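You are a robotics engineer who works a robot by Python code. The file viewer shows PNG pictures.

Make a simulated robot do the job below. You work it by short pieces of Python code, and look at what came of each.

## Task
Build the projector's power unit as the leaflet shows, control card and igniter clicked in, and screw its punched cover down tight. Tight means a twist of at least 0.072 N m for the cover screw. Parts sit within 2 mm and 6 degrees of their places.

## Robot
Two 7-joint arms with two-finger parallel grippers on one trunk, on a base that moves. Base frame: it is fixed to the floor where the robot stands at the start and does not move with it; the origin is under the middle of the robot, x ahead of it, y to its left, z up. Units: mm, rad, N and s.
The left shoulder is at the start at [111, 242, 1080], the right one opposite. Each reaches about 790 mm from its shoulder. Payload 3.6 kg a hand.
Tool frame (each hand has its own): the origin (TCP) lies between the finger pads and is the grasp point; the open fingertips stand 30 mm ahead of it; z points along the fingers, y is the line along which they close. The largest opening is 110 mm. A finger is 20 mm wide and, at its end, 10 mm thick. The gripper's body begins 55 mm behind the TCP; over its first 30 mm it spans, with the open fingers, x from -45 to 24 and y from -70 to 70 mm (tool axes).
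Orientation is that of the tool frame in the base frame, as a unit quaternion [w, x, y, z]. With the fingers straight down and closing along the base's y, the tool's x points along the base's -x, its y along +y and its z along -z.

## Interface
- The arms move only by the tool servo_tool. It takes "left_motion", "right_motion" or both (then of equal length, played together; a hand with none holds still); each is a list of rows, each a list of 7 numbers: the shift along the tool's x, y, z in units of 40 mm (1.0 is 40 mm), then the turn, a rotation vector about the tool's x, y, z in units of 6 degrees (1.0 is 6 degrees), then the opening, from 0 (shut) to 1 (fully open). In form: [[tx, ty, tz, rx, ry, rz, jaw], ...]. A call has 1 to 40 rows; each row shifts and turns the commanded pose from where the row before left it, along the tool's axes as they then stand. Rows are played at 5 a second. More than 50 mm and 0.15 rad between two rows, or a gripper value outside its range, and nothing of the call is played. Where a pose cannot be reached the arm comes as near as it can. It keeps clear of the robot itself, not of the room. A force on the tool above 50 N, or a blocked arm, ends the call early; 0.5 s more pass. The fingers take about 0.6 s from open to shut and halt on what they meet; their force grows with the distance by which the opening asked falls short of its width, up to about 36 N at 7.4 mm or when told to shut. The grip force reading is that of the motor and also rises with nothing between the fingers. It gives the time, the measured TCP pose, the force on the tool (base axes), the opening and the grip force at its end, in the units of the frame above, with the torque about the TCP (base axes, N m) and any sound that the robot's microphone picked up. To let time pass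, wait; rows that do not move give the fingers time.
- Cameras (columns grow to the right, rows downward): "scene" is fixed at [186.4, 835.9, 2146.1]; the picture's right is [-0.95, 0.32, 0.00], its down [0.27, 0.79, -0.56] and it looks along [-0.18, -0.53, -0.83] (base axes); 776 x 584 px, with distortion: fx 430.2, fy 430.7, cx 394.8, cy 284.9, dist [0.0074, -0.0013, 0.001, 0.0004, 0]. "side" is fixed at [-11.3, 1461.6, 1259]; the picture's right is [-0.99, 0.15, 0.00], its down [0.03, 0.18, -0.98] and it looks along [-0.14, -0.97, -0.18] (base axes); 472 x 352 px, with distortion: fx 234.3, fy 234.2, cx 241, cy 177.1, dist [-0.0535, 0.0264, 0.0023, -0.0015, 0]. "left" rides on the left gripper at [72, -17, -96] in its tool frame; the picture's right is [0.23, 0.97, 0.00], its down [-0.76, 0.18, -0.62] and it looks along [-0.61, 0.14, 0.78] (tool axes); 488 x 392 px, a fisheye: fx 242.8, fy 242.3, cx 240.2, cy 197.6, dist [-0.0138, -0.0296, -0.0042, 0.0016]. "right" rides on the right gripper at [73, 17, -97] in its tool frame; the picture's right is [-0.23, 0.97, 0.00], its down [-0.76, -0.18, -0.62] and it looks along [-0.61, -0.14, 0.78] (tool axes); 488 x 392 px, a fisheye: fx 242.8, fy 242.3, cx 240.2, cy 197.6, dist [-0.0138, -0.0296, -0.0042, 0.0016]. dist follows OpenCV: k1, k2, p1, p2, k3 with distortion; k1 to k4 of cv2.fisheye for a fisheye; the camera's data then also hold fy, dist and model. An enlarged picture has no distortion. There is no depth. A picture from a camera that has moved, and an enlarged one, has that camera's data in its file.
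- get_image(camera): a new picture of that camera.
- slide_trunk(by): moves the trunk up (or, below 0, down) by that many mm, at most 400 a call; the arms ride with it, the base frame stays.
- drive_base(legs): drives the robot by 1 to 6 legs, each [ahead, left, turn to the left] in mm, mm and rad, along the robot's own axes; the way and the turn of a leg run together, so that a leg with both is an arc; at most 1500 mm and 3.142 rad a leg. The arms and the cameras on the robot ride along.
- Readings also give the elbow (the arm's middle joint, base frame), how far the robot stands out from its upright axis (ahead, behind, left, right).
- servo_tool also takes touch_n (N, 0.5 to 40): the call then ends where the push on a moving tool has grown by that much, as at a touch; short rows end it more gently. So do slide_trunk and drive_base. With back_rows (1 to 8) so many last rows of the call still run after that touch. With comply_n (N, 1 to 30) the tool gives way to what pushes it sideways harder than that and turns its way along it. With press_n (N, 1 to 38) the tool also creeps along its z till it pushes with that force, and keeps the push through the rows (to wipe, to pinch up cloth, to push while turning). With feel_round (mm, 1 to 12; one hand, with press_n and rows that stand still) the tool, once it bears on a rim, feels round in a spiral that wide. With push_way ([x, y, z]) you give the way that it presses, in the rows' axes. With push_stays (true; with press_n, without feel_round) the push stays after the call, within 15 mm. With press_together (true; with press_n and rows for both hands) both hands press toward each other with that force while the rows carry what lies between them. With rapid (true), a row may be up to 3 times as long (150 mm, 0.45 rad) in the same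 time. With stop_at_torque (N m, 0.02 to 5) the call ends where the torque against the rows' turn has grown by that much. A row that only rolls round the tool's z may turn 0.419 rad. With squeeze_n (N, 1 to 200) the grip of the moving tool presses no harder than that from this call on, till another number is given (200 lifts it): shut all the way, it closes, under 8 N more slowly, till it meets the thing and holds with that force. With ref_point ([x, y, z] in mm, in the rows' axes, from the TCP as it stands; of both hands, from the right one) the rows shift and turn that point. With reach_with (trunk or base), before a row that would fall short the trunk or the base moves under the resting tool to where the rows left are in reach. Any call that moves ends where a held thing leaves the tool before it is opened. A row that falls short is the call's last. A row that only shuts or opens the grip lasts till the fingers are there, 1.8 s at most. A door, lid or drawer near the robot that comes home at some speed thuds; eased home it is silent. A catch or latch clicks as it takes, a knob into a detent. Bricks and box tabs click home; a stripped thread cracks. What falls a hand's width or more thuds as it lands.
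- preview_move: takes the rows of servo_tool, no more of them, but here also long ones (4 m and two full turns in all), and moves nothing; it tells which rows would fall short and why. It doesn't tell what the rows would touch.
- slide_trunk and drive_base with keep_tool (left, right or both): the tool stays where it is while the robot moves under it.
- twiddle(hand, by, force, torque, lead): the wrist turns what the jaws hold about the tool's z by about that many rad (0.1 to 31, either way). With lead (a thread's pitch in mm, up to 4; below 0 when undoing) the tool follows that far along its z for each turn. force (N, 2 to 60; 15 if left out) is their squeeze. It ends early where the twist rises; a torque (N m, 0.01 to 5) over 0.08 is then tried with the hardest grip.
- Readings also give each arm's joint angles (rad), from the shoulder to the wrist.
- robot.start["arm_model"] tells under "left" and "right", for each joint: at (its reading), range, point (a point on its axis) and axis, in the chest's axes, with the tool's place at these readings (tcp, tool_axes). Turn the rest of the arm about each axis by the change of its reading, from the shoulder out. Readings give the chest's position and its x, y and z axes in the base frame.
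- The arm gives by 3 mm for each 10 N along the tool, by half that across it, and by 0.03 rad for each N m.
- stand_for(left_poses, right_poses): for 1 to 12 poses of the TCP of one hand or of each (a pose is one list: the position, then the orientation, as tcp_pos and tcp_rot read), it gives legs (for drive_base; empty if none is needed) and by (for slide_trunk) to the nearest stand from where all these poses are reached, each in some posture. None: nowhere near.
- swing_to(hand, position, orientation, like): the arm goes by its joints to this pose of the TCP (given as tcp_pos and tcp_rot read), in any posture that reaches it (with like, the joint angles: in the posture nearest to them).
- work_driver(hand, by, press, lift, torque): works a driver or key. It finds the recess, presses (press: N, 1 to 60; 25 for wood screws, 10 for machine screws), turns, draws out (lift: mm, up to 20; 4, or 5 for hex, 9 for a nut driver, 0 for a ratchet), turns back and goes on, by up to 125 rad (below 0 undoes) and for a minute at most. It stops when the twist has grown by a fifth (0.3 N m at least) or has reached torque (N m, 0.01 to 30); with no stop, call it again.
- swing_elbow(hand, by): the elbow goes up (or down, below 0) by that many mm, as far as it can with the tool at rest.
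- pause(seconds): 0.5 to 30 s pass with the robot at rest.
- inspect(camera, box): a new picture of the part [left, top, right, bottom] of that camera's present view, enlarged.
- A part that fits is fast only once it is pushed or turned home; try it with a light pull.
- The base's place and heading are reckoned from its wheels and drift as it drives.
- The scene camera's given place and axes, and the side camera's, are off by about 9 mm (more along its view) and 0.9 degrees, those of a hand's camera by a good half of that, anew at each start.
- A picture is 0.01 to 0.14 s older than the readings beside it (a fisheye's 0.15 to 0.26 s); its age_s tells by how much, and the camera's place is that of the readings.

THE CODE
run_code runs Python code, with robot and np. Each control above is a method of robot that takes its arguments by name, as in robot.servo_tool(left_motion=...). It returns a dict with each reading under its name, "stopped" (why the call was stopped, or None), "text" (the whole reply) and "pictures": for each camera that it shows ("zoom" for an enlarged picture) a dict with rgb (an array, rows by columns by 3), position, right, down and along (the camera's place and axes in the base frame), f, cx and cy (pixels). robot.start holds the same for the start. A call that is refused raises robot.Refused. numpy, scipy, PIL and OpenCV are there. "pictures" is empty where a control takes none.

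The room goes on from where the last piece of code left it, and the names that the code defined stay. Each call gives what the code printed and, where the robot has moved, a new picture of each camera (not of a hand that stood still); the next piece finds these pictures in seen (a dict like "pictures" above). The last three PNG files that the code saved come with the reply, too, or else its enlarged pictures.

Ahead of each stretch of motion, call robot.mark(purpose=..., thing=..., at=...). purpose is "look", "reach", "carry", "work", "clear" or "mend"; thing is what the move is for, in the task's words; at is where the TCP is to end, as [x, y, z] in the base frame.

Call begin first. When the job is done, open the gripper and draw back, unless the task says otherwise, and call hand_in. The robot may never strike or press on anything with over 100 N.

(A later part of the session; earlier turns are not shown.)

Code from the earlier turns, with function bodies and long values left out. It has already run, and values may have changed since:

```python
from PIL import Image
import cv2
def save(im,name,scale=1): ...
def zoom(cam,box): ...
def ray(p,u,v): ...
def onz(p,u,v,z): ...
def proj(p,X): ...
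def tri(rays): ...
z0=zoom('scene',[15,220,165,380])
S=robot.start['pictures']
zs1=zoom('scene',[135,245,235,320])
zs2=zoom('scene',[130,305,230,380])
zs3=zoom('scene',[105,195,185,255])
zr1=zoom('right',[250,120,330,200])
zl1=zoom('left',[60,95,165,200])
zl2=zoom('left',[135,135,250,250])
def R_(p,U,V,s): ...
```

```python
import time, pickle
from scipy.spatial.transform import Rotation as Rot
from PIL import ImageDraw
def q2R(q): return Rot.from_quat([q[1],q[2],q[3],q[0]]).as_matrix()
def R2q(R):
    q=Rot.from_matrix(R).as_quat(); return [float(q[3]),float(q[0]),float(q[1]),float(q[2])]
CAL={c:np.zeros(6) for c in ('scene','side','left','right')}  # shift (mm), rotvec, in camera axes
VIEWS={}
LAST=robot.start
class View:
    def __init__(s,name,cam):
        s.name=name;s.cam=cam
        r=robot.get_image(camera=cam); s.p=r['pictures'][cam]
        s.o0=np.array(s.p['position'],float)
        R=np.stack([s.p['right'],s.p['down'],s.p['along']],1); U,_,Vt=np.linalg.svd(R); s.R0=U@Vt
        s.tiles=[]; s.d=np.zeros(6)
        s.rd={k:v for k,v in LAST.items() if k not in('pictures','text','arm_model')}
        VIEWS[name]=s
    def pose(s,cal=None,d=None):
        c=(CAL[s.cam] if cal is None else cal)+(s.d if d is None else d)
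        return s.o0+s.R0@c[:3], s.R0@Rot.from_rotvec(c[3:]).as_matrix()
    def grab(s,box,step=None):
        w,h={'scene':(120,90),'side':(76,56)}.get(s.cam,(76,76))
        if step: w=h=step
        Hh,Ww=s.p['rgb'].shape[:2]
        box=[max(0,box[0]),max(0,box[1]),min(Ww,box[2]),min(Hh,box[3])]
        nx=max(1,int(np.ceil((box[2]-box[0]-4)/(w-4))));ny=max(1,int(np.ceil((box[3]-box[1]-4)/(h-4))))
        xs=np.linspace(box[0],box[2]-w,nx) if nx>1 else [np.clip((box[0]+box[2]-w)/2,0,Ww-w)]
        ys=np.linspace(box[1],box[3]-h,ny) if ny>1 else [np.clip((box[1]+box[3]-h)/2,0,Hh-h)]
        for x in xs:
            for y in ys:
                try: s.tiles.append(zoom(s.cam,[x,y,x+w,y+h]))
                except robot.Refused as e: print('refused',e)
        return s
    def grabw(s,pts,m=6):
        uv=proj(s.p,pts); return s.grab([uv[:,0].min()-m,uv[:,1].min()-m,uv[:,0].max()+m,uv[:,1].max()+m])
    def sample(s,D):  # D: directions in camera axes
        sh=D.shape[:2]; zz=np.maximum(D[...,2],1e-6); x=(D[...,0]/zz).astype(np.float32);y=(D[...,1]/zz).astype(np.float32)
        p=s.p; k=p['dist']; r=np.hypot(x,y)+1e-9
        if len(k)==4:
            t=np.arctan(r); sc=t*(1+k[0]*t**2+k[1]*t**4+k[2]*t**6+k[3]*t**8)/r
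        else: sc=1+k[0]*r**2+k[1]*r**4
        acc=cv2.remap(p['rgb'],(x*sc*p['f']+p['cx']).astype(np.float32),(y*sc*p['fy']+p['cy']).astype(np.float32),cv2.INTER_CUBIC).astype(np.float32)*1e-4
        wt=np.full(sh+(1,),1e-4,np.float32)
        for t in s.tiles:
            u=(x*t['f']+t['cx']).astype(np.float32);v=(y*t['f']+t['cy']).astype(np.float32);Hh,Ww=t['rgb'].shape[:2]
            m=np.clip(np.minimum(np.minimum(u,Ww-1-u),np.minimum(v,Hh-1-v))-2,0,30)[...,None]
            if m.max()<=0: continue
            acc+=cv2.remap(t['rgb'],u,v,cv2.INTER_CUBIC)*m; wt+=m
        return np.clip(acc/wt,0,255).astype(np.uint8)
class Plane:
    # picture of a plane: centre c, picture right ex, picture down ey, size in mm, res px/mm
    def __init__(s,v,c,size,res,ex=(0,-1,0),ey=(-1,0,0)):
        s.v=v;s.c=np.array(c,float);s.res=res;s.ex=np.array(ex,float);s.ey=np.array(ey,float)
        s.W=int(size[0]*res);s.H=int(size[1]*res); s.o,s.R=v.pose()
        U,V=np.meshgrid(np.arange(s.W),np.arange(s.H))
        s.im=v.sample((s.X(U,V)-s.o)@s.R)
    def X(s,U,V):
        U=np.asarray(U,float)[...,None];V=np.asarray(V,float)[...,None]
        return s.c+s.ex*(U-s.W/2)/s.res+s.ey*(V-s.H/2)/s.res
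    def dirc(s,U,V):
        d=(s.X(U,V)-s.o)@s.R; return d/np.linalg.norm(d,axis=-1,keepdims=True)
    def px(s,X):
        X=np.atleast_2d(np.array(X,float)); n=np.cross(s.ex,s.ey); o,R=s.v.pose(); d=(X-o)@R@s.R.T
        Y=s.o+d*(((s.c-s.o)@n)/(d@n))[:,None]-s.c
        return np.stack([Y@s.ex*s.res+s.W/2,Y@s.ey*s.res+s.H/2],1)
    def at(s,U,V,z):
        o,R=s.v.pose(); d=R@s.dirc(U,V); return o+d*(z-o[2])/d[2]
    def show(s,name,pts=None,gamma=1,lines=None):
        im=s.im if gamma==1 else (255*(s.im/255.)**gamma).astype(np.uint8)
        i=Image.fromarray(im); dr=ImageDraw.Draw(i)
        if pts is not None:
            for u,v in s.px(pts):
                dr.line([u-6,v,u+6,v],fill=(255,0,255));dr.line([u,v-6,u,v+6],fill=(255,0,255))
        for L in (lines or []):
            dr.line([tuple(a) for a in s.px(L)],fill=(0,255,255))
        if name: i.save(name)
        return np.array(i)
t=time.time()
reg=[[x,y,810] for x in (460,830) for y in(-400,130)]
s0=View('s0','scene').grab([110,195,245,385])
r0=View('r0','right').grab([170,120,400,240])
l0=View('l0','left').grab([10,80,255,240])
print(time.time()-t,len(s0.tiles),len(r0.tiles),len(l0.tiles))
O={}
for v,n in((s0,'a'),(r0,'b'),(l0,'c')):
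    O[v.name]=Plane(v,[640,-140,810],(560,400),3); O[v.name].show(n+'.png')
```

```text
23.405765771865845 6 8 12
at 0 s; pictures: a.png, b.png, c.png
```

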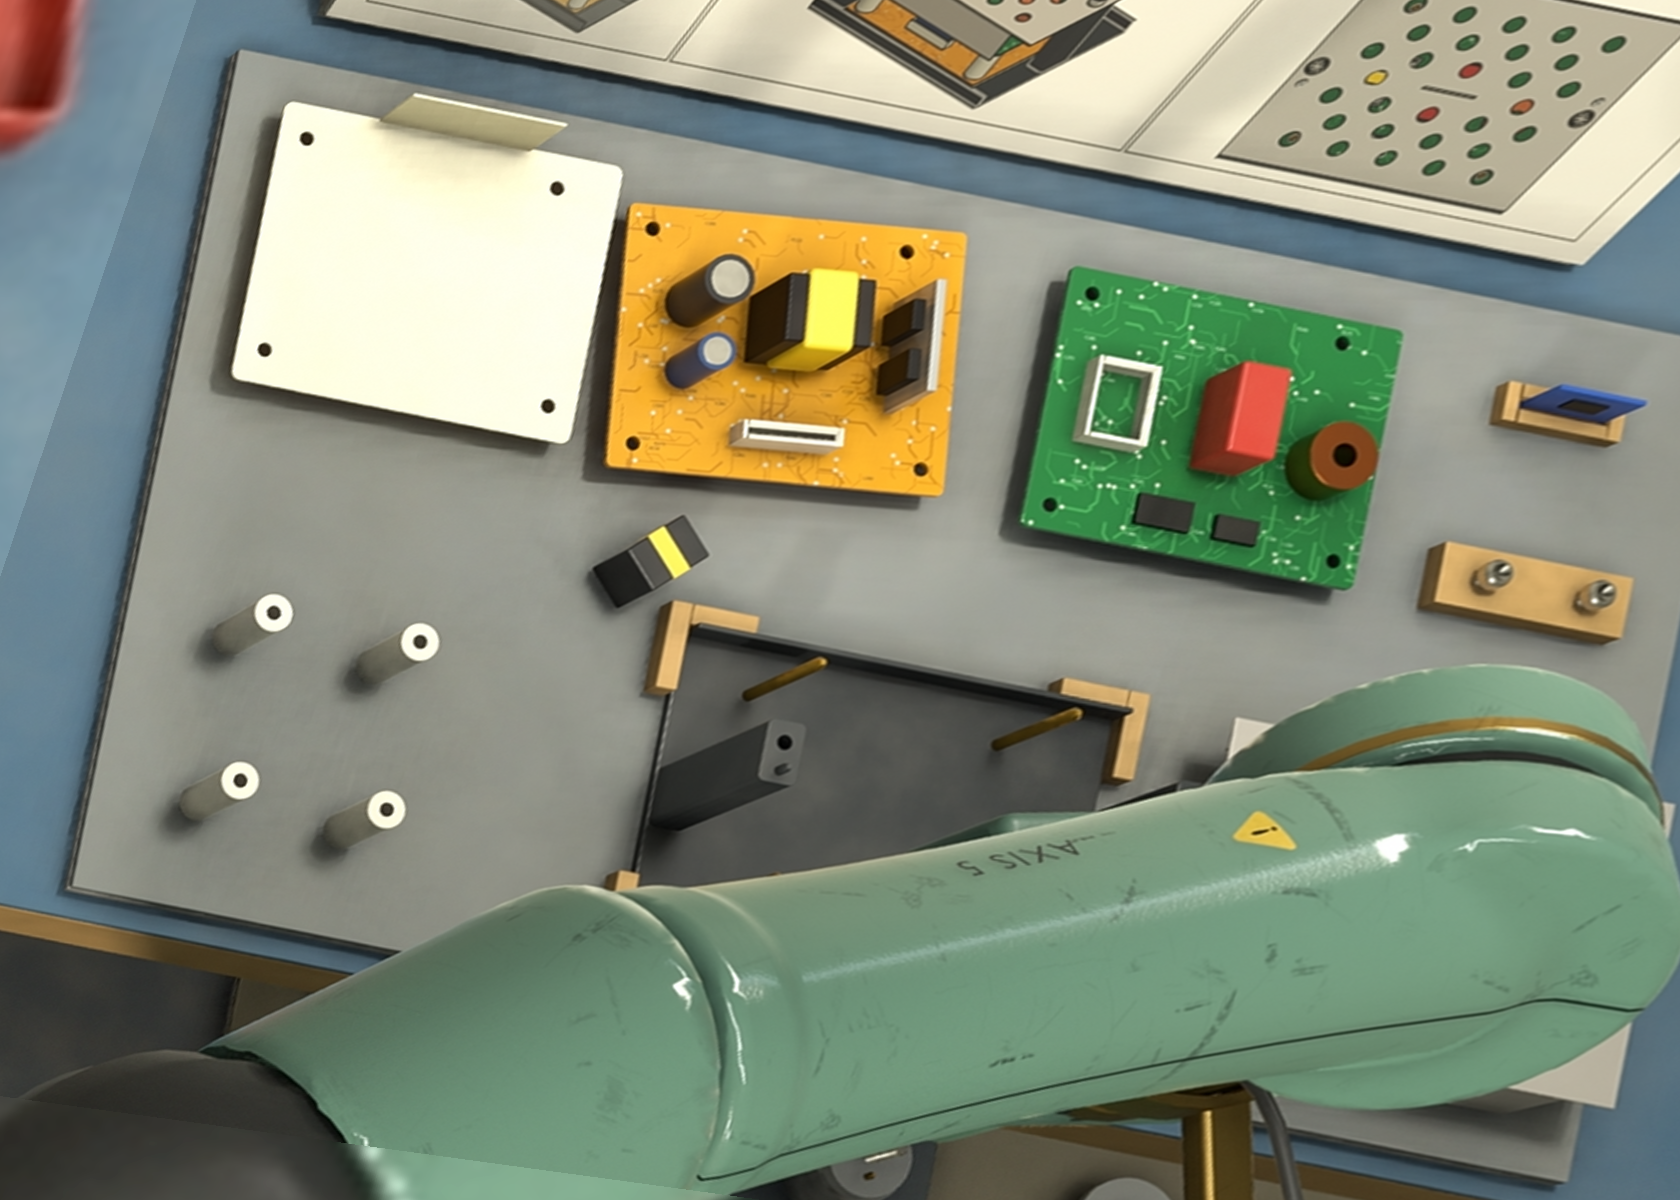

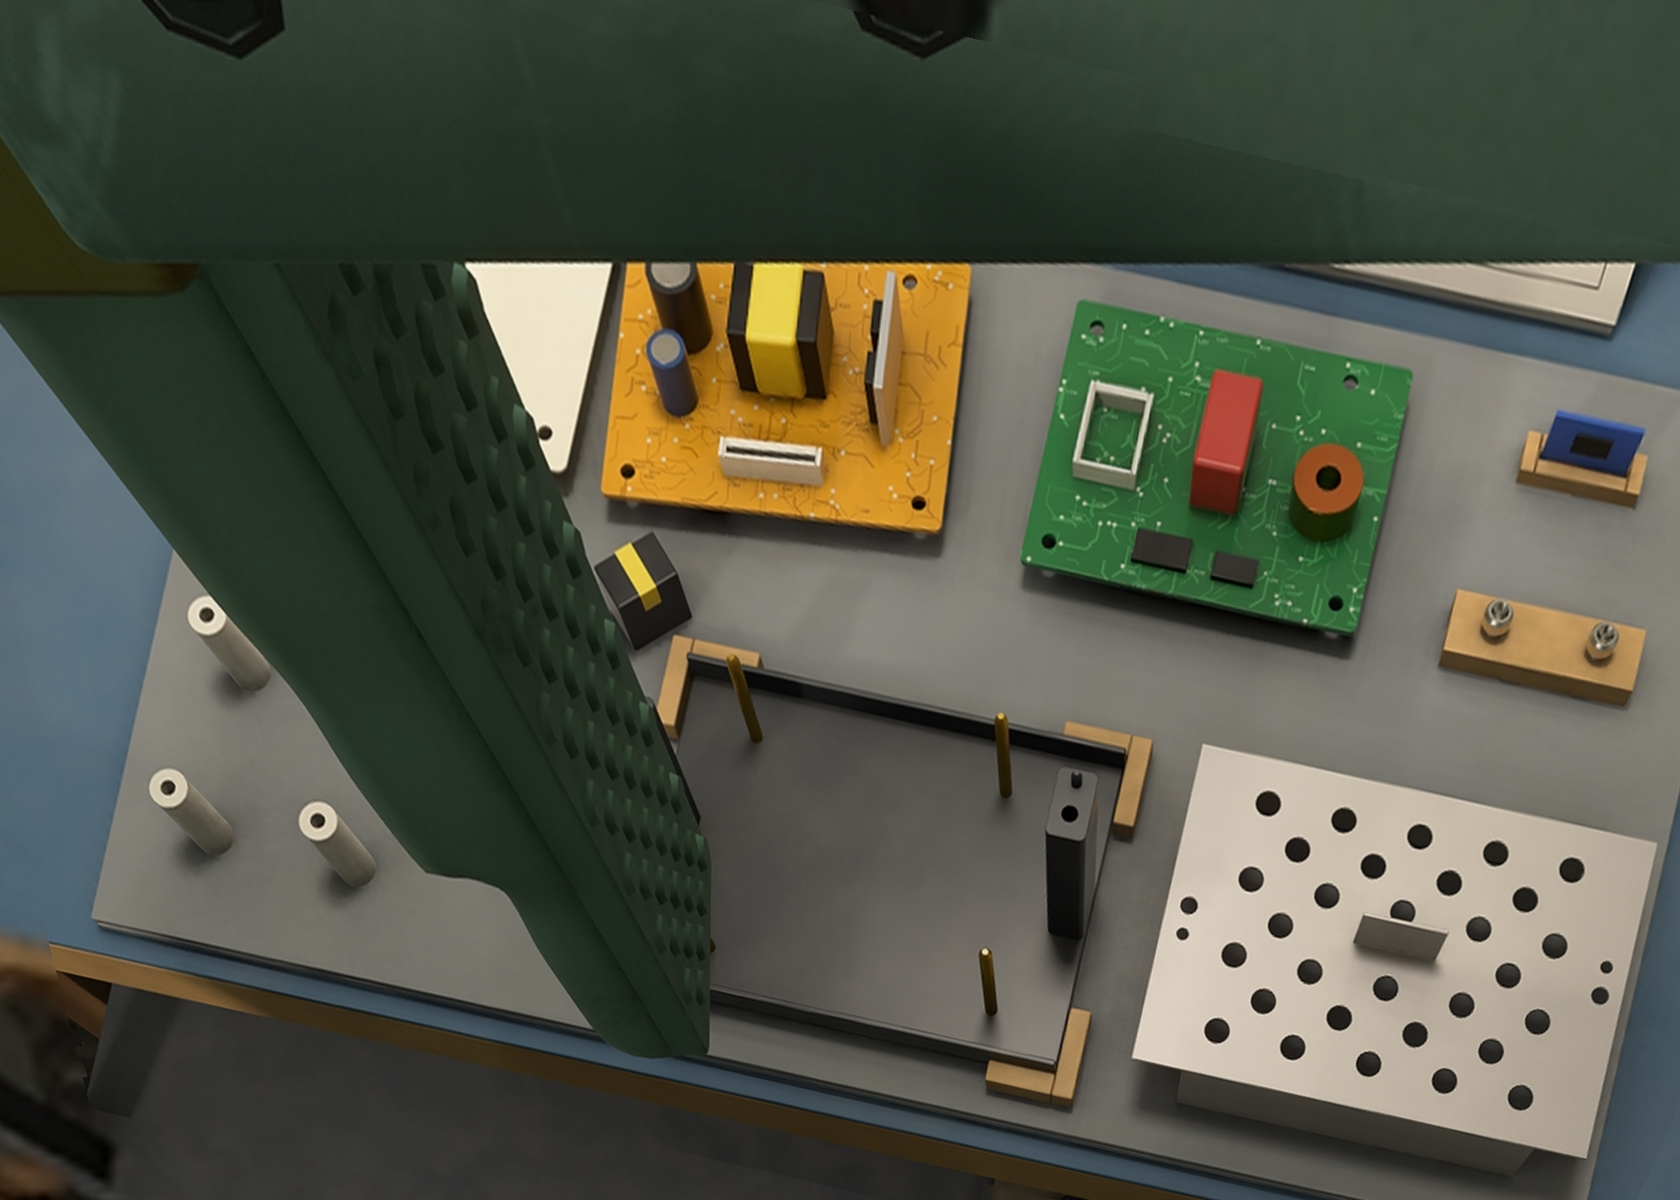

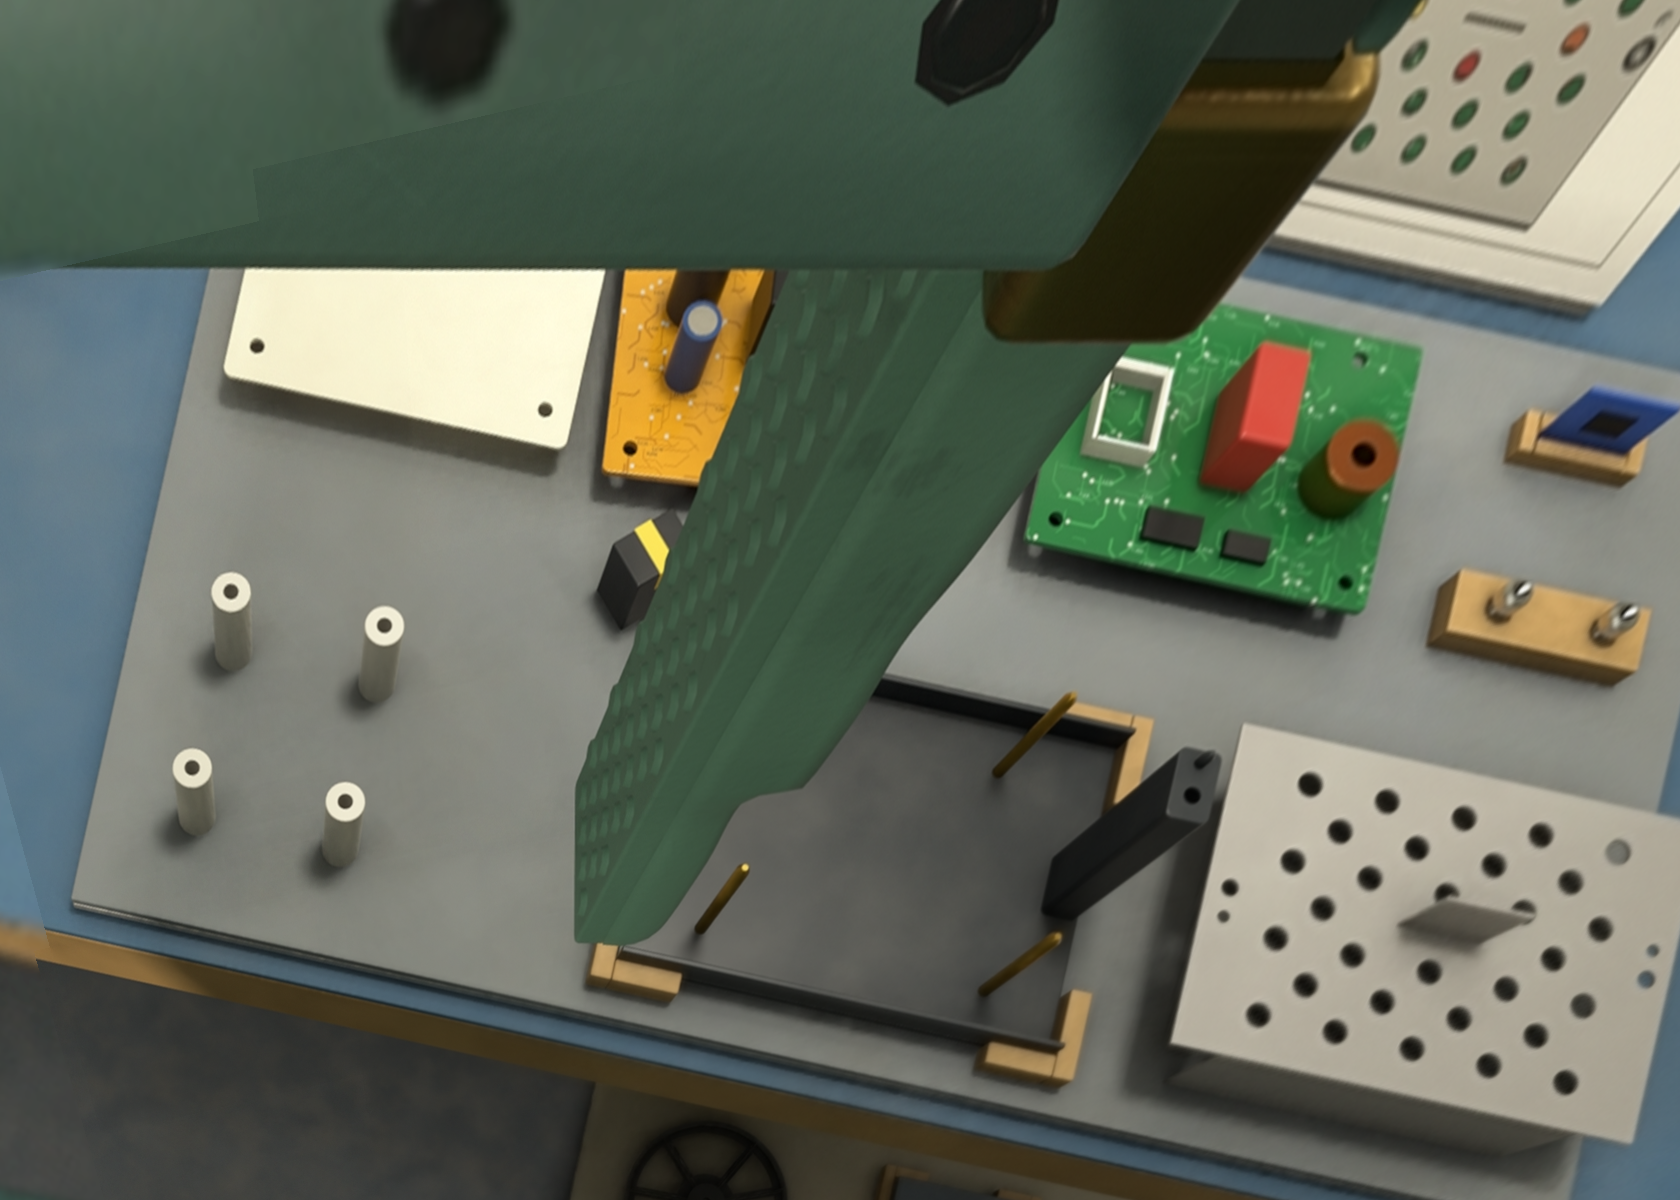

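```python
from scipy.optimize import least_squares
from scipy.ndimage import map_coordinates, gaussian_filter
OBS={}
def circ(P,U,V,r,sign=1,tol=.45,arc=None,it=3):
    # fit a circle (radius about r px) to radial edges; sign 1: dark inside, -1: bright inside, 0: either
    x0=int(max(0,U-3*r-10));y0=int(max(0,V-3*r-10))
    g=gaussian_filter(P.im[y0:int(V+3*r+10),x0:int(U+3*r+10)].astype(float).mean(2),.7)
    c=np.array([U-x0,V-y0],float)
    a=np.linspace(0,2*np.pi,72,endpoint=False) if arc is None else np.radians(np.linspace(arc[0],arc[1],60))
    for k in range(it):
        t=tol if k<2 else tol/2
        rs=np.linspace(r*(1-t),r*(1+t),61)
        pr=map_coordinates(g,[c[1]+np.outer(np.sin(a),rs),c[0]+np.outer(np.cos(a),rs)],order=3,mode='nearest')
        d=np.gradient(pr,axis=1); d=np.abs(d) if sign==0 else d*sign
        re=rs[d.argmax(1)]; E=c+np.stack([np.cos(a),np.sin(a)],1)*re[:,None]
        f=least_squares(lambda q:np.hypot(*(E-q[:2]).T)-q[2],[*c,r],loss='cauchy',f_scale=.4); c=f.x[:2];r=f.x[2]
    return c[0]+x0,c[1]+y0,r,float(np.median(np.abs(f.fun)))
def ob(P,name,U,V,r=None,sig=None,pr=False,**k):
    if r:
        u,v,rr,e=circ(P,U,V,r,**k)
        if pr or np.hypot(u-U,v-V)>3 or e>.4: print(P.v.name,name,'moved %.1f %.1f r %.2f mm e %.2f'%(u-U,v-V,rr/P.res,e))
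        U,V=u,v
    dist=np.linalg.norm(P.X(U,V)-P.o)
    OBS[(P.v.name,name)]=(P.dirc(U,V),(sig or (0.1 if r else 0.35))/dist)
A,B,C=O['s0'],O['r0'],O['l0']
for P,L in ((A,dict(shFL=(307,138),shFR=(557,188),shNL=(264,350),shNR=(548,406),orFL=(652,229),orFR=(906,252),orNL=(633,443),orNR=(921,469),grFL=(1092,293),grFR=(1342,343),grNL=(1049,505),grNR=(1333,561),sp1=(420,642),sp2=(386,809),sp3=(273,612),sp4=(240,780))),
            (B,dict(shNR=(545,433),orNL=(627,471),orNR=(918,503),grNL=(1048,541),grNR=(1336,603),sp2=(318,821),sp3=(207,615),sp4=(168,788))),
            (C,dict(shNL=(257,346),shNR=(545,409),orNL=(630,448),grNL=(1056,519),grNR=(1345,582),sp1=(384,625),sp2=(345,801),sp3=(231,591),sp4=(192,767)))):
    for n,uv in L.items(): ob(P,n,*uv,r=7)
ob(A,'postL',785,742,r=8);ob(B,'postR',1069,813,r=8.5);ob(C,'postR',1192,795,r=8.5)
for n,b,c,r in [('cvFL',(1268,803),(1310,784),12.5),('cvNL',(1217,1030),(1258,1014),12.5),('cvNR',(1520,1097),(1565,1082),12.5),('cvF4',(1495,853),(1540,834),12.5),('cvN3',(1368,1063),(1411,1048),12.5),('cvF3',(1419,836),(1463,818),12.5),('cvsL',(1189,905),(1230,887),8.5),('cvsR',(1600,995),(1646,979),8.5),('cvpL',(1182,933),(1223,916),6),('cvpR',(1606,967),(1652,950),6)]:
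    ob(B,n,*b,r=r);ob(C,n,*c,r=r)
man={'orFR':(None,(910,281),None),'grFL':(None,(1097,328),None),'grFR':(None,(1350,381),(1359,358)),
'pinFL':((823,661),(733,659),None),'pinFR':((1078,713),(1001,716),(1072,696)),'pinNR':(None,(985,952),(1058,937)),'pinNL':(None,None,(745,867)),
'pbFL':((748,695),(756,738),None),'pbFR':((997,746),(1006,793),(997,773)),'pbNR':(None,(991,1010),(984,991)),'pbNL':(None,None,(701,929)),
'scr1':((1498,574),(1498,612),(1518,594)),'scr2':((1601,595),(1604,636),(1624,617)),
'blkFL':((1447,542),(1457,590),(1462,569)),'blkFR':((1633,579),(1646,630),(1652,610)),'blkNR':((1621,638),(1634,690),(1638,670)),'blkNL':((1435,600),(1443,649),(1448,628)),
'cardL':((1560,387),(1557,413),(1590,389)),'cardR':((1646,404),(1644,431),None),
'capB':((716,351),(666,348),(702,320)),'coil':((1344,455),(1329,478),(1363,454)),
'matNL':((70,887),(92,917),(73,901)),'ig1':((628,548),(595,558),(616,540)),'ig2':((653,590),(622,598),(643,582)),'ig3':((683,515),(653,532),None),'ig4':((709,557),(679,572),None),
'redFL':((1247,361),(1213,369),(1264,341)),'redFR':((1290,369),(1263,378),(1310,350)),'redNR':((1273,459),(1245,470),(1290,445)),'redNL':((1229,451),(1196,461),(1241,436))}
for n,L in man.items():
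    for P,uv in zip((A,B,C),L):
        if uv: ob(P,n,*uv,sig=.8 if n.startswith('red') else None)
LEVEL=[['shFL','shFR','shNL','shNR'],['orFL','orFR','orNL','orNR'],['grFL','grFR','grNL','grNR'],['sp1','sp2','sp3','sp4'],['postL','postR'],['cvFL','cvNL','cvNR','cvF4','cvN3','cvF3','cvsL','cvsR','cvpL','cvpR'],['pinFL','pinFR','pinNR','pinNL'],['pbFL','pbFR','pbNR','pbNL'],['scr1','scr2'],['blkFL','blkFR','blkNR','blkNL'],['cardL','cardR'],['ig1','ig2','ig3','ig4']]
PLUMB=[('pinFL','pbFL'),('pinFR','pbFR'),('pinNR','pbNR'),('pinNL','pbNL')]
PT={}; EXTRA=[]
def wray(vn,n):
    o,R=VIEWS[vn].pose(); return o,R@OBS[(vn,n)][0]
def BA(pr=True,vs=(.15,.0005)):
    names=sorted({n for _,n in OBS}); vn=sorted({v for v,_ in OBS if VIEWS[v].cam in('left','right')}); cams=['scene','left','right']
    for n in names:
        if n not in PT:
            rs=[wray(v,m) for v,m in OBS if m==n]
            PT[n]=tri(rs)[0] if len({VIEWS[v].cam if VIEWS[v].cam=='scene' else v for v,m in OBS if m==n})>1 else rs[0][0]+rs[0][1]*(820-rs[0][0][2])/rs[0][1][2]
    ix={n:i for i,n in enumerate(names)}; P0=np.array([PT[n] for n in names])
    sc=np.array([1,1,1,1e-3,1e-3,1e-3])
    x0=np.concatenate([CAL[c]/sc for c in cams]+[VIEWS[v].d/sc for v in vn]+[P0.ravel()])
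    G={}
    for (v,n),(d,s) in OBS.items(): G.setdefault(v,[]).append((ix[n],d,s,n))
    for v in G:
        I=np.array([g[0] for g in G[v]]);D=np.array([g[1] for g in G[v]]);s=np.array([g[2] for g in G[v]])
        e1=np.cross([0,1,0],D);e1/=np.linalg.norm(e1,axis=1)[:,None];e2=np.cross(D,e1);G[v]=(I,e1,e2,s,[g[3] for g in G[v]])
    k=6*(3+len(vn))
    def res(x,det=False):
        cal={c:x[6*i:6*i+6]*sc for i,c in enumerate(cams)};dv={v:x[18+6*i:24+6*i]*sc for i,v in enumerate(vn)};X=x[k:].reshape(-1,3);out=[];dd={}
        for v,(I,e1,e2,s,nn) in G.items():
            o,R=VIEWS[v].pose(cal[VIEWS[v].cam],dv.get(v,np.zeros(6)));D=(X[I]-o)@R;D/=np.linalg.norm(D,axis=1)[:,None]
            out+=[(D*e1).sum(1)/s,(D*e2).sum(1)/s]
            if det: dd.update({(v,n):np.hypot(a,b) for n,a,b in zip(nn,out[-2],out[-1])})
        if det: return dd
        out.append(cal['scene']/[6,6,9,.01,.01,.01]/1)
        for c in cams[1:]: out.append(cal[c]/[3,3,4,.006,.006,.006])
        for v in vn: out.append(dv[v]/([vs[0]]*3+[vs[1]]*3))
        for L in LEVEL:
            z=X[[ix[n] for n in L if n in ix],2]
            if len(z)>1: out.append((z-z.mean())/.08)
        for a,b in PLUMB:
            if a in ix and b in ix: out.append((X[ix[a],:2]-X[ix[b],:2])/.1)
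        for f in EXTRA: out.append(np.atleast_1d(f(cal,lambda n:X[ix[n]])))
        out.append((X-P0).ravel()/300)
        return np.concatenate(out)
    f=least_squares(res,x0,loss='soft_l1',f_scale=2.5,max_nfev=40);x=f.x
    cov=np.sqrt(np.diag(np.linalg.inv(f.jac.T@f.jac)))
    for i,c in enumerate(cams): CAL[c]=x[6*i:6*i+6]*sc; print(c,x[6*i:6*i+6],'+-',cov[6*i:6*i+6])
    for i,v in enumerate(vn):
        VIEWS[v].d=x[18+6*i:24+6*i]*sc
        if pr: print(v,x[18+6*i:24+6*i])
    global SD; SD={}
    for n in names: PT[n]=x[k:].reshape(-1,3)[ix[n]]; SD[n]=cov[k:].reshape(-1,3)[ix[n]]
    dd=res(x,True); print('rms',np.sqrt(np.mean(np.square(list(dd.values())))),'worst',[(a,round(b,1)) for a,b in sorted(dd.items(),key=lambda t:-t[1])[:6]])
def pp(*pre):
    for n in sorted(PT):
        if not pre or n.startswith(pre): print(n,PT[n],SD.get(n))
BA();pp()
```

```text
scene [ 6.45  4.32 -9.74 -0.81  2.31  9.05] +- [4.59 4.1  8.76 1.98 2.67 3.34]
left [-4.03 -1.36  5.04  1.45  3.36 -0.93] +- [2.42 2.4  3.18 1.91 2.69 2.97]
right [-1.43  6.15  4.21  1.83  2.34 -1.75] +- [2.54 2.67 3.15 2.22 3.   3.02]
l0 [-0.02 -0.02  0.04  0.07  0.18 -0.39]
r0 [-0.05  0.05  0.05  0.77  0.67 -0.56]
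rms 5.078830623336685 worst [(('l0', 'postR'), np.float64(47.8)), (('r0', 'postR'), np.float64(12.6)), (('r0', 'cardL'), np.float64(6.8)), (('r0', 'blkNL'), np.float64(6.8)), (('s0', 'cardR'), np.float64(6.7)), (('r0', 'grNL'), np.float64(6.5))]
blkFL [ 656.67 -351.64  800.11] [4.22 3.74 4.58]
blkFR [ 643.36 -414.68  800.1 ] [4.24 4.03 4.58]
blkNL [ 636.86 -347.19  800.11] [4.11 3.69 4.58]
blkNR [ 623.27 -410.46  800.09] [4.14 3.98 4.58]
capB [712.76 -87.31 826.06] [4.25 2.88 4.37]
cardL [ 706.22 -381.39  810.85] [4.6  4.08 4.64]
cardR [ 700.5  -409.28  810.84] [4.61 4.16 4.64]
coil [ 680.09 -303.16  816.51] [4.26 3.48 4.47]
cvF3 [ 559.84 -331.29  821.75] [3.72 3.41 4.37]
cvF4 [ 554.57 -355.89  821.72] [3.73 3.53 4.37]
cvFL [ 570.41 -282.17  821.81] [3.7  3.19 4.37]
cvN3 [ 486.42 -315.01  821.74] [3.42 3.26 4.37]
cvNL [ 496.98 -265.89  821.82] [3.39 3.04 4.37]
cvNR [ 475.8  -364.19  821.7 ] [3.45 3.51 4.37]
cvpL [ 528.29 -254.61  821.85] [3.5  3.03 4.37]
cvpR [ 517.95 -391.9   821.69] [3.64 3.7  4.37]
cvsL [ 537.47 -256.66  821.85] [3.54 3.05 4.37]
cvsR [ 508.76 -389.84  821.69] [3.6  3.68 4.37]
grFL [ 738.22 -226.67  807.52] [4.46 3.26 4.47]
grFR [ 720.85 -310.67  807.48] [4.45 3.56 4.47]
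grNL [ 667.2  -211.16  807.61] [4.08 3.08 4.47]
grNR [ 646.94 -306.75  807.46] [4.07 3.42 4.47]
ig1 [650.39 -62.56 818.75] [3.93 2.75 4.37]
ig2 [636.77 -71.21 818.74] [3.86 2.73 4.37]
ig3 [660.74 -80.99 818.73] [3.98 2.79 4.37]
ig4 [647.09 -89.61 818.74] [3.92 2.78 4.37]
matNL [543.84 114.47 801.01] [3.46 2.78 4.46]
orFL [760.44 -77.87 809.52] [4.51 2.98 4.43]
orFR [ 751.97 -163.13  809.49] [4.49 3.12 4.43]
orNL [688.44 -70.06 809.58] [4.11 2.82 4.43]
orNR [ 678.74 -166.95  809.44] [4.11 2.97 4.43]
pbFL [ 605.01 -112.18  803.01] [3.73 2.73 4.46]
pbFR [ 586.86 -195.95  802.98] [3.69 2.9  4.46]
pbNL [533.99 -96.68 803.  ] [3.4  2.62 4.46]
pbNR [ 513.09 -191.29  803.  ] [3.38 2.79 4.46]
pinFL [ 605.02 -112.19  837.99] [3.72 2.73 4.27]
pinFR [ 586.88 -195.93  837.97] [3.69 2.9  4.27]
pinNL [534.   -95.99 838.  ] [3.4  2.61 4.27]
pinNR [ 513.1  -191.28  837.99] [3.38 2.79 4.27]
postL [576.34 -93.21 847.12] [3.89 4.53 6.72]
postR [ 550.04 -218.6   847.28] [4.71 3.08 6.72]
redFL [ 709.56 -265.24  822.86] [4.47 3.49 4.6 ]
redFR [ 708.12 -281.32  821.17] [4.49 3.55 4.61]
redNL [ 680.36 -259.44  822.04] [4.31 3.4  4.58]
redNR [ 678.28 -275.46  821.01] [4.33 3.47 4.6 ]
scr1 [ 643.37 -363.02  806.74] [4.17 3.79 4.57]
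scr2 [ 635.85 -397.72  806.73] [4.18 3.94 4.57]
shFL [791.64  37.97 809.66] [4.68 3.03 4.43]
shFR [774.19 -45.83 809.66] [4.58 2.99 4.43]
shNL [721.08  52.78 809.7 ] [4.28 2.9  4.43]
shNR [701.18 -42.16 809.55] [4.17 2.83 4.43]
sp1 [616.77  12.31 826.37] [3.75 2.69 4.3 ]
sp2 [561.33  24.21 826.42] [3.49 2.61 4.3 ]
sp3 [627.14  60.43 826.32] [3.8  2.75 4.31]
sp4 [571.62  72.39 826.44] [3.54 2.7  4.3 ]
at 0 s; pictures: none, as the robot has not moved
```

```python
o,d=wray('s0','postL');PT['postR']=tri([wray('l0','postR'),wray('r0','postR')])[0];PT['postL']=o+d*(PT['postR'][2]-o[2])/d[2]
_ls=least_squares
def least_squares(f,x0,**k):
    if len(x0)>30 and 'loss' in k:
        x0=_ls(f,x0,method='lm').x
    return _ls(f,x0,**k)
BA();pp()
d0=View('d0','side').grab([80,175,160,222],step=60)
Plane(d0,[620,-100,830],(420,160),3,ex=(-.93,-.37,0),ey=(0,0,-1)).show('a.png');
```

```text
scene [-2.5   4.95 -4.1  -0.55 10.43 15.47] +- [4.17 3.79 7.93 1.7  2.42 3.3 ]
left [-1.15 -2.35 -3.7   0.92  4.54 -0.46] +- [2.14 2.16 2.92 1.6  2.65 2.92]
right [ 1.16  1.25  1.58 -0.14  9.79  0.36] +- [2.42 2.25 2.88 1.88 2.88 2.94]
l0 [-0.   -0.01 -0.    0.01  0.03 -0.  ]
r0 [ 0.    0.    0.   -0.    0.06  0.  ]
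rms 0.872452217715015 worst [(('r0', 'ig2'), np.float64(4.7)), (('s0', 'ig2'), np.float64(3.9)), (('r0', 'ig1'), np.float64(3.4)), (('r0', 'matNL'), np.float64(2.2)), (('s0', 'ig1'), np.float64(1.9)), (('s0', 'ig4'), np.float64(1.6))]
blkFL [ 638.57 -336.36  819.85] [3.7  3.38 4.11]
blkFR [ 625.31 -397.73  819.85] [3.72 3.66 4.11]
blkNL [ 619.42 -331.95  819.85] [3.61 3.33 4.11]
blkNR [ 605.89 -393.64  819.84] [3.63 3.61 4.11]
capB [699.5  -83.   838.16] [3.8  2.71 4.02]
cardL [ 684.89 -363.96  831.72] [3.93 3.58 4.08]
cardR [ 678.84 -391.78  831.74] [3.94 3.7  4.08]
coil [ 663.66 -292.01  832.49] [3.76 3.23 4.07]
cvF3 [ 547.99 -320.48  835.72] [3.3  3.16 4.  ]
cvF4 [ 542.8  -344.29  835.72] [3.31 3.26 4.  ]
cvFL [ 558.43 -272.87  835.72] [3.29 2.96 4.  ]
cvN3 [ 476.56 -304.78  835.7 ] [3.04 3.   4.  ]
cvNL [ 486.94 -257.16  835.7 ] [3.02 2.81 4.  ]
cvNR [ 466.16 -352.39  835.7 ] [3.08 3.22 4.  ]
cvpL [ 517.46 -246.19  835.72] [3.11 2.8  4.  ]
cvpR [ 507.11 -379.12  835.71] [3.24 3.39 4.  ]
cvsL [ 526.41 -248.16  835.72] [3.14 2.82 4.  ]
cvsR [ 498.18 -377.14  835.71] [3.21 3.37 4.  ]
grFL [ 722.15 -218.54  822.26] [3.96 3.07 4.08]
grFR [ 704.27 -300.73  822.28] [3.94 3.33 4.08]
grNL [ 652.67 -203.22  822.26] [3.62 2.88 4.08]
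grNR [ 632.27 -296.37  822.28] [3.61 3.18 4.08]
ig1 [638.81 -58.77 830.33] [3.51 2.56 4.03]
ig2 [625.47 -67.29 830.32] [3.46 2.55 4.03]
ig3 [648.69 -76.8  830.31] [3.56 2.61 4.03]
ig4 [635.23 -85.25 830.32] [3.5  2.59 4.03]
matNL [535.72 115.92 810.69] [3.12 2.52 4.12]
orFL [746.38 -73.88 822.16] [4.03 2.8  4.07]
orFR [ 737.16 -157.65  822.16] [4.01 2.94 4.07]
orNL [675.6  -65.97 822.16] [3.67 2.64 4.07]
orNR [ 665.18 -160.81  822.17] [3.66 2.79 4.07]
pbFL [ 593.55 -107.3   815.32] [3.32 2.54 4.1 ]
pbFR [ 575.42 -189.47  815.31] [3.28 2.7  4.1 ]
pbNL [524.15 -92.08 815.31] [3.03 2.41 4.1 ]
pbNR [ 503.66 -185.15  815.32] [3.01 2.59 4.1 ]
pinFL [ 593.55 -107.32  849.66] [3.32 2.54 3.93]
pinFR [ 575.44 -189.45  849.67] [3.28 2.7  3.93]
pinNL [524.16 -92.06 849.67] [3.03 2.41 3.93]
pinNR [ 503.66 -185.15  849.67] [3.01 2.59 3.93]
postL [562.83 -81.84 867.1 ] [3.16 2.42 3.85]
postR [ 534.63 -210.49  867.1 ] [3.12 2.68 3.84]
redFL [ 691.94 -254.72  839.36] [3.94 3.2  4.14]
redFR [ 690.12 -270.13  838.07] [3.94 3.26 4.16]
redNL [ 663.71 -249.27  838.29] [3.8  3.13 4.15]
redNR [ 661.27 -264.55  837.71] [3.81 3.19 4.16]
scr1 [ 625.72 -347.62  826.11] [3.65 3.41 4.09]
scr2 [ 618.23 -381.45  826.11] [3.67 3.57 4.09]
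shFL [778.61  39.41 821.48] [4.21 2.84 4.07]
shFR [760.58 -43.   821.48] [4.1  2.82 4.07]
shNL [709.14  54.62 821.49] [3.85 2.69 4.07]
shNR [688.69 -38.67 821.47] [3.74 2.64 4.07]
sp1 [606.78  14.63 836.65] [3.36 2.48 3.97]
sp2 [552.19  26.59 836.66] [3.13 2.39 3.97]
sp3 [617.19  62.26 836.66] [3.42 2.53 3.97]
sp4 [562.6   74.16 836.63] [3.18 2.46 3.97]
at 0 s; pictures: a.png
```

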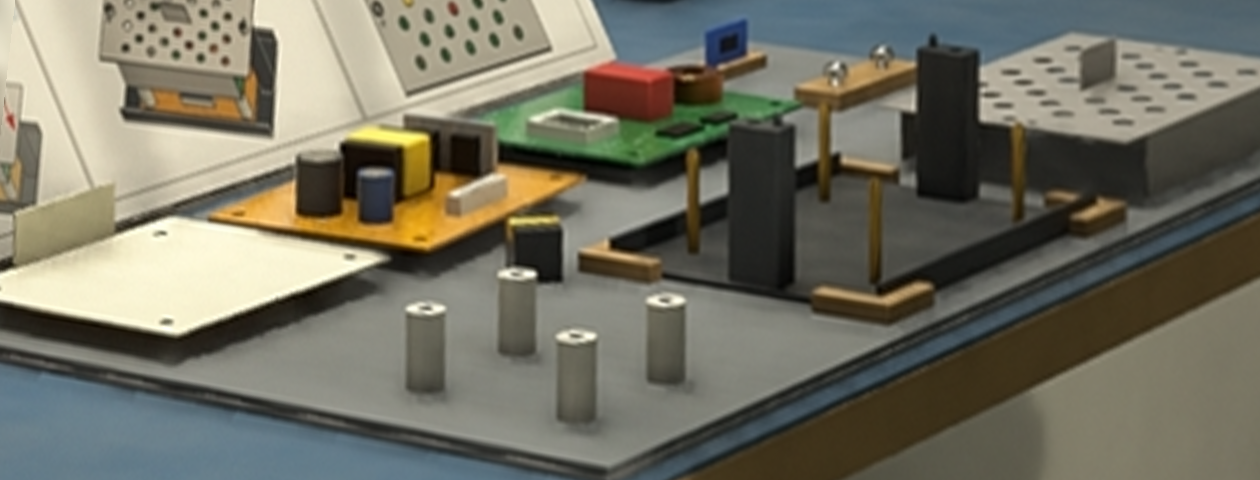

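```python
def rawray(v,p,u,w):
    o,d=ray(p,u,w); dc=d@v.R0; o,R=v.pose(); return o,R@dc
def rz(r,z): return r[0]+r[1]*(z-r[0][2])/r[1][2]
TH=np.radians(-12.4); Uv=np.array([np.cos(TH),np.sin(TH),0]);Vv=np.array([-np.sin(TH),np.cos(TH),0]);Zv=np.array([0,0,1.])
def uv(X): X=np.array(X); return np.array([X@Uv,X@Vv,X[2]])
print('leaf BL',uv(rz(rawray(s0,z0,481,558),812)),'BR',uv(rz(rawray(s0,z0,566,176),812)))
X=tri([rawray(s0,z0,91,444),rawray(d0,d0.p,34,165)]);print('TL',uv(X[0]),X[1])
X=tri([rawray(s0,z0,256,22),rawray(d0,d0.p,86,157.5)]);print('TR',uv(X[0]),X[1])
print('driver tip',uv(rz(rawray(s0,zs3,638/1.5,198/1.5),820)),'butt',uv(rz(rawray(s0,zs3,478/1.5,735/1.5),827)))
for n in PT:
    if n[:2] in('sh','pi','po','sc','ca','sp','ma'): print(n,uv(PT[n]))
RD=np.diag([-1.,1,-1])
def Ry(psi): return Rot.from_euler('z',psi,degrees=True).as_matrix()@RD
def W(u,v,z): return Uv*u+Vv*v+Zv*z
def ps(X,psi): return [float(a) for a in X]+R2q(Ry(psi))
Lp=[ps(W(762,157,855),-102.4),ps(W(610,-25,848),-102.4),ps(W(715,37,858),-6),ps(W(567,-25,850),-12.4),ps(W(533,193,852),-12.4),ps(W(638,66,848),30)]
Rp=[ps(W(747,-223,853),-102.4),ps(W(540,-25,858),-102.4),ps(W(717,-106,858),-12.4),ps(W(567,-25,880),-12.4),ps(W(567,-196,868),-102.4),ps(W(686,-240,852),-102)]
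print(robot.stand_for(left_poses=Lp,right_poses=Rp)['text'])
AM=robot.start['arm_model']
def fk(h,q,cp,ca):
    m=AM[h];R=np.eye(3);t=np.zeros(3);J=[]
    for i in range(7):
        p=np.array(m['point'][i]);a=np.array(m['axis'][i]);J.append((R@p+t,R@a))
        Ri=Rot.from_rotvec(a/np.linalg.norm(a)*(q[i]-m['at'][i])).as_matrix()
        t=t+R@(p-Ri@p);R=R@Ri
    C=np.array(ca).T
    return cp+C@(R@np.array(m['tcp'])+t),C@R@np.array(m['tool_axes']).T,[(cp+C@p,C@a) for p,a in J]
def ik(h,q,X,Rt,cp,ca):
    q=np.array(q,float);rg=np.array(AM[h]['range'])
    for it in range(400):
        p,R,J=fk(h,q,cp,ca);e=np.r_[(X-p)/300,Rot.from_matrix(Rt@R.T).as_rotvec()]
        if np.linalg.norm(e)<1e-4:break
        e*=min(1,.05/np.linalg.norm(e))
        Jm=np.array([np.r_[np.cross(a,p-o)/300,a] for o,a in J]).T
        q=q+Jm.T@np.linalg.solve(Jm@Jm.T+1e-4*np.eye(6),e)
    return q,np.linalg.norm(X-p),J[3][0]
for ub in (110,150):
  Rb=Rot.from_euler('z',TH).as_matrix();cp=W(ub,-25,0)+Rb@np.array(robot.start['chest position']);ca=(Rb@np.array(robot.start['chest axes']).T).T
  for h,L in(('left',Lp),('right',Rp)):
    q=robot.start[h+'_joint angles']
    for p in L:
        q,e,el=ik(h,q,np.array(p[:3]),q2R(p[3:]),cp,ca);print(ub,h,uv(p[:3]),q,round(e,1),uv(el))
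```

```text
leaf BL [798.37 204.94 812.  ] BR [ 799.53 -223.31  812.  ]
TL [ 942.93  211.28 1088.05] [1.9271317156777572, 1.9271317156781549]
TR [ 944.35 -208.37 1087.49] [4.102972019033667, 4.10297201903373]
driver tip [ 866.91 -539.05  820.  ] butt [ 868.31 -332.97  827.  ]
capB [701.    69.14 838.16]
cardL [ 747.07 -208.4   831.72]
cardR [ 747.13 -236.87  831.74]
matNL [498.33 228.26 810.69]
pinFL [602.75  22.64 849.66]
pinFR [602.7  -61.47 849.67]
pinNL [531.71  22.64 849.67]
pinNR [531.67 -72.68 849.67]
postL [567.28  40.93 867.1 ]
postR [567.36 -90.77 867.1 ]
scr1 [ 685.77 -205.15  826.11]
scr2 [ 685.72 -239.8   826.11]
shFL [751.98 205.69 821.48]
shFR [752.08 121.33 821.48]
shNL [680.87 205.62 821.49]
shNR [680.92 110.12 821.47]
sp1 [589.48 144.58 836.65]
sp2 [533.6  144.54 836.66]
sp3 [589.42 193.34 836.66]
sp4 [533.55 193.24 836.63]
legs: [[150.0, 0.0, 0.0], [0.0, 0.0, -0.262]]
by: -100.0
110 left [762. 157. 855.] [ 1.68  0.4  -1.4   1.08  2.04 -1.96 -0.27] 0.0 [ 517.53  312.14 1040.55]
110 left [610. -25. 848.] [ 1.72  0.21 -1.57  1.6   2.07 -1.89  0.43] 0.0 [ 530.79  253.43 1045.63]
110 left [715.  37. 858.] [ 1.87  0.22 -1.76  1.21  2.2  -1.7   1.61] 0.0 [ 531.98  257.7  1088.18]
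110 left [567. -25. 850.] [ 1.94  0.21 -1.82  1.78  2.1  -1.59  2.02] 0.0 [ 531.29  254.32 1107.1 ]
110 left [533. 193. 852.] [ 1.98  0.95 -1.89  2.24  2.01 -1.63  1.77] 0.0 [ 424.87  454.69 1102.28]
110 left [638.  66. 848.] [ 1.99  0.41 -1.91  1.67  2.14 -1.53  2.41] 0.0 [ 516.28  316.67 1116.38]
110 right [ 747. -223.  853.] [ 1.68  0.49 -1.43  1.2  -2.35  1.94 -1.5 ] 0.0 [ 508.08 -386.26 1041.41]
110 right [540. -25. 858.] [ 1.58  0.24 -1.42  1.88 -2.52  2.15 -0.71] 0.0 [ 522.95 -311.05 1007.74]
110 right [ 717. -106.  858.] [ 1.81  0.28 -1.65  1.24 -2.12  1.79 -2.74] 0.0 [ 528.97 -324.75 1071.97]
110 right [567. -25. 880.] [ 1.81  0.24 -1.58  1.79 -2.2   1.89 -2.2 ] 0.0 [ 531.15 -312.17 1074.08]
110 right [ 567. -196.  868.] [ 1.59  0.77 -1.37  2.08 -2.4   2.08 -0.99] 0.0 [ 459.47 -463.02 1028.5 ]
110 right [ 686. -240.  852.] [ 1.64  0.68 -1.41  1.56 -2.36  1.97 -1.35] 0.0 [ 477.59 -440.63 1035.13]
150 left [762. 157. 855.] [ 1.68  0.52 -1.43  1.35  2.07 -1.96 -0.12] 0.0 [ 543.8   347.32 1039.97]
150 left [610. -25. 848.] [ 1.73  0.23 -1.59  1.76  2.07 -1.87  0.56] 0.0 [ 570.04  261.61 1048.56]
150 left [715.  37. 858.] [ 1.9   0.3  -1.78  1.44  2.17 -1.67  1.74] 0.0 [ 567.63  281.38 1096.71]
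150 left [567. -25. 850.] [ 1.96  0.21 -1.83  1.92  2.08 -1.56  2.15] 0.0 [ 570.55  254.89 1113.76]
150 left [533. 193. 852.] [ 2.02  0.99 -1.93  2.39  1.98 -1.62  1.87] 0.0 [ 453.16  463.96 1105.33]
150 left [638.  66. 848.] [ 2.01  0.45 -1.93  1.85  2.1  -1.5   2.53] 0.0 [ 551.04  328.54 1123.44]
150 right [ 747. -223.  853.] [ 1.66  0.6  -1.42  1.44 -2.36  1.96 -1.38] 0.0 [ 532.48 -417.13 1037.36]
150 right [540. -25. 858.] [ 1.56  0.23 -1.43  2.02 -2.54  2.18 -0.59] 0.0 [ 561.63 -309.82 1001.67]
150 right [ 717. -106.  858.] [ 1.82  0.36 -1.65  1.47 -2.13  1.79 -2.59] 0.0 [ 563.12 -349.84 1073.36]
150 right [567. -25. 880.] [ 1.81  0.25 -1.58  1.93 -2.2   1.9  -2.07] 0.0 [ 570.79 -314.38 1072.97]
150 right [ 567. -196.  868.] [ 1.57  0.81 -1.36  2.24 -2.41  2.09 -0.88] 0.0 [ 490.18 -473.17 1026.23]
150 right [ 686. -240.  852.] [ 1.62  0.77 -1.41  1.76 -2.36  1.98 -1.25] 0.0 [ 500.99 -462.33 1033.17]
at 0 s; pictures: scene, side
```

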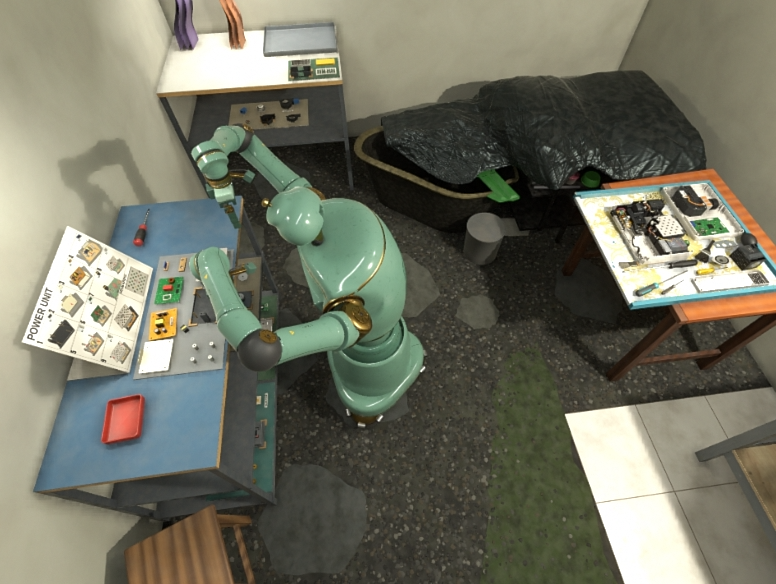

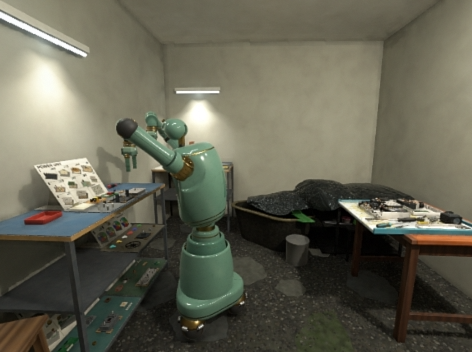

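```python
LOG=[]
def upd(r,show=True):
    global LAST
    LAST=r; LOG.append({k:v for k,v in r.items() if k!='pictures'})
    if show: print(r['text'])
    return r
robot.mark(purpose='reach',thing='insulating sheet',at=[float(a) for a in W(760,158,855)])
upd(robot.drive_base(legs=[[146,-41,float(TH)]]));
```

```text
time: 2.6
left_tcp_pos: [553.5, -76.6, 1085.1]
left_tcp_rot: [-0.001, 0.109, 0.994, 0.0]
left_force: [0.2, -0.7, 0.3]
left_wrist_torque: [-0.02, 0.04, 0.0]
left_finger_gap: 110.2
left_gripper_force: 0.1
left_joint angles: [2.597, 0.438, -1.78, 1.915, 2.831, -1.798, 1.934]
left_elbow: [535.7, 211.9, 1278.0]
right_tcp_pos: [427.5, -352.0, 1170.8]
right_tcp_rot: [-0.001, 0.111, 0.994, 0.001]
right_force: [-0.1, 0.0, 0.0]
right_wrist_torque: [-0.01, 0.01, -0.02]
right_finger_gap: 110.0
right_gripper_force: 0.1
right_joint angles: [2.573, 0.915, -1.407, 2.037, -1.836, 2.608, -2.875]
right_elbow: [295.8, -572.3, 1227.7]
trunk travel left (down, up): [-198.0, 565.0]
robot x, y, heading: [141.0, -54.4, -0.216]
stands out: [462.0, 298.0, 411.0, 537.0]
chest position: [232.1, -74.7, 1084.6]
chest axes: [[0.9439, -0.2106, -0.2543], [0.2177, 0.976, -0.0004], [0.2483, -0.055, 0.9671]]
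at 3 s; pictures: scene, right, left, side
```

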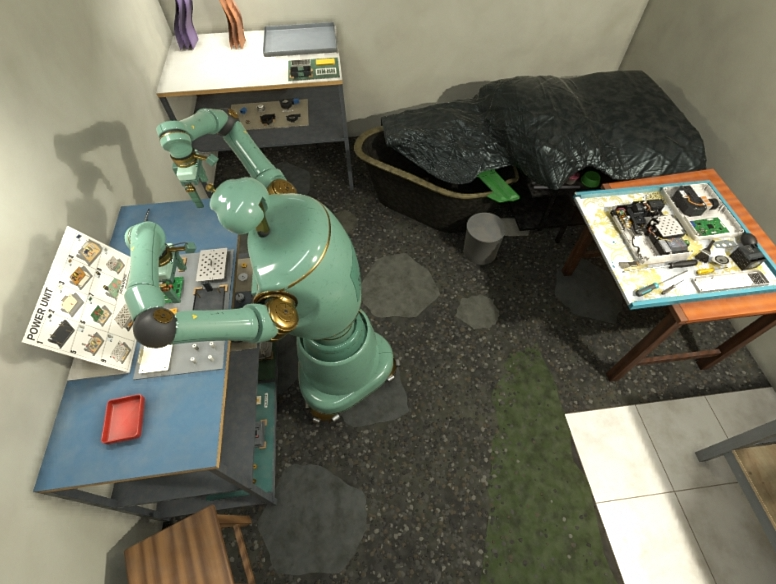

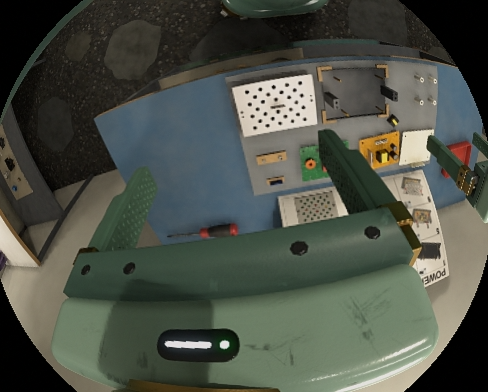

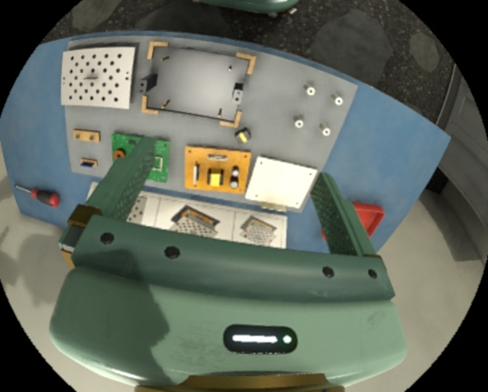

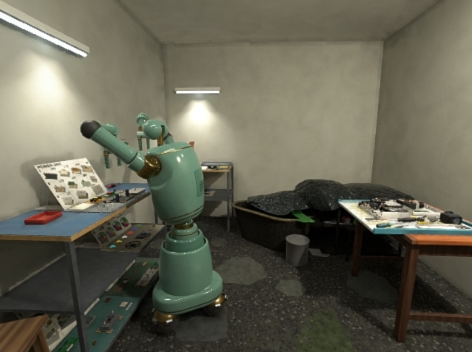

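```python
l1=View('l1','left').grab([55,38,350,218])
r1=View('r1','right').grab([228,60,442,195])
s1=View('s1','scene').grab([150,245,240,325])
def Top(v,c,size,res): return Plane(v,c,size,res,ex=-Vv,ey=-Uv)
for v,n in((l1,'a'),(r1,'b')):
    O[v.name]=Top(v,W(640,-25,820),(520,320),3); O[v.name].show(n+'.png',pts=list(PT.values()))
```

```text
at 3 s; pictures: a.png, b.png
```

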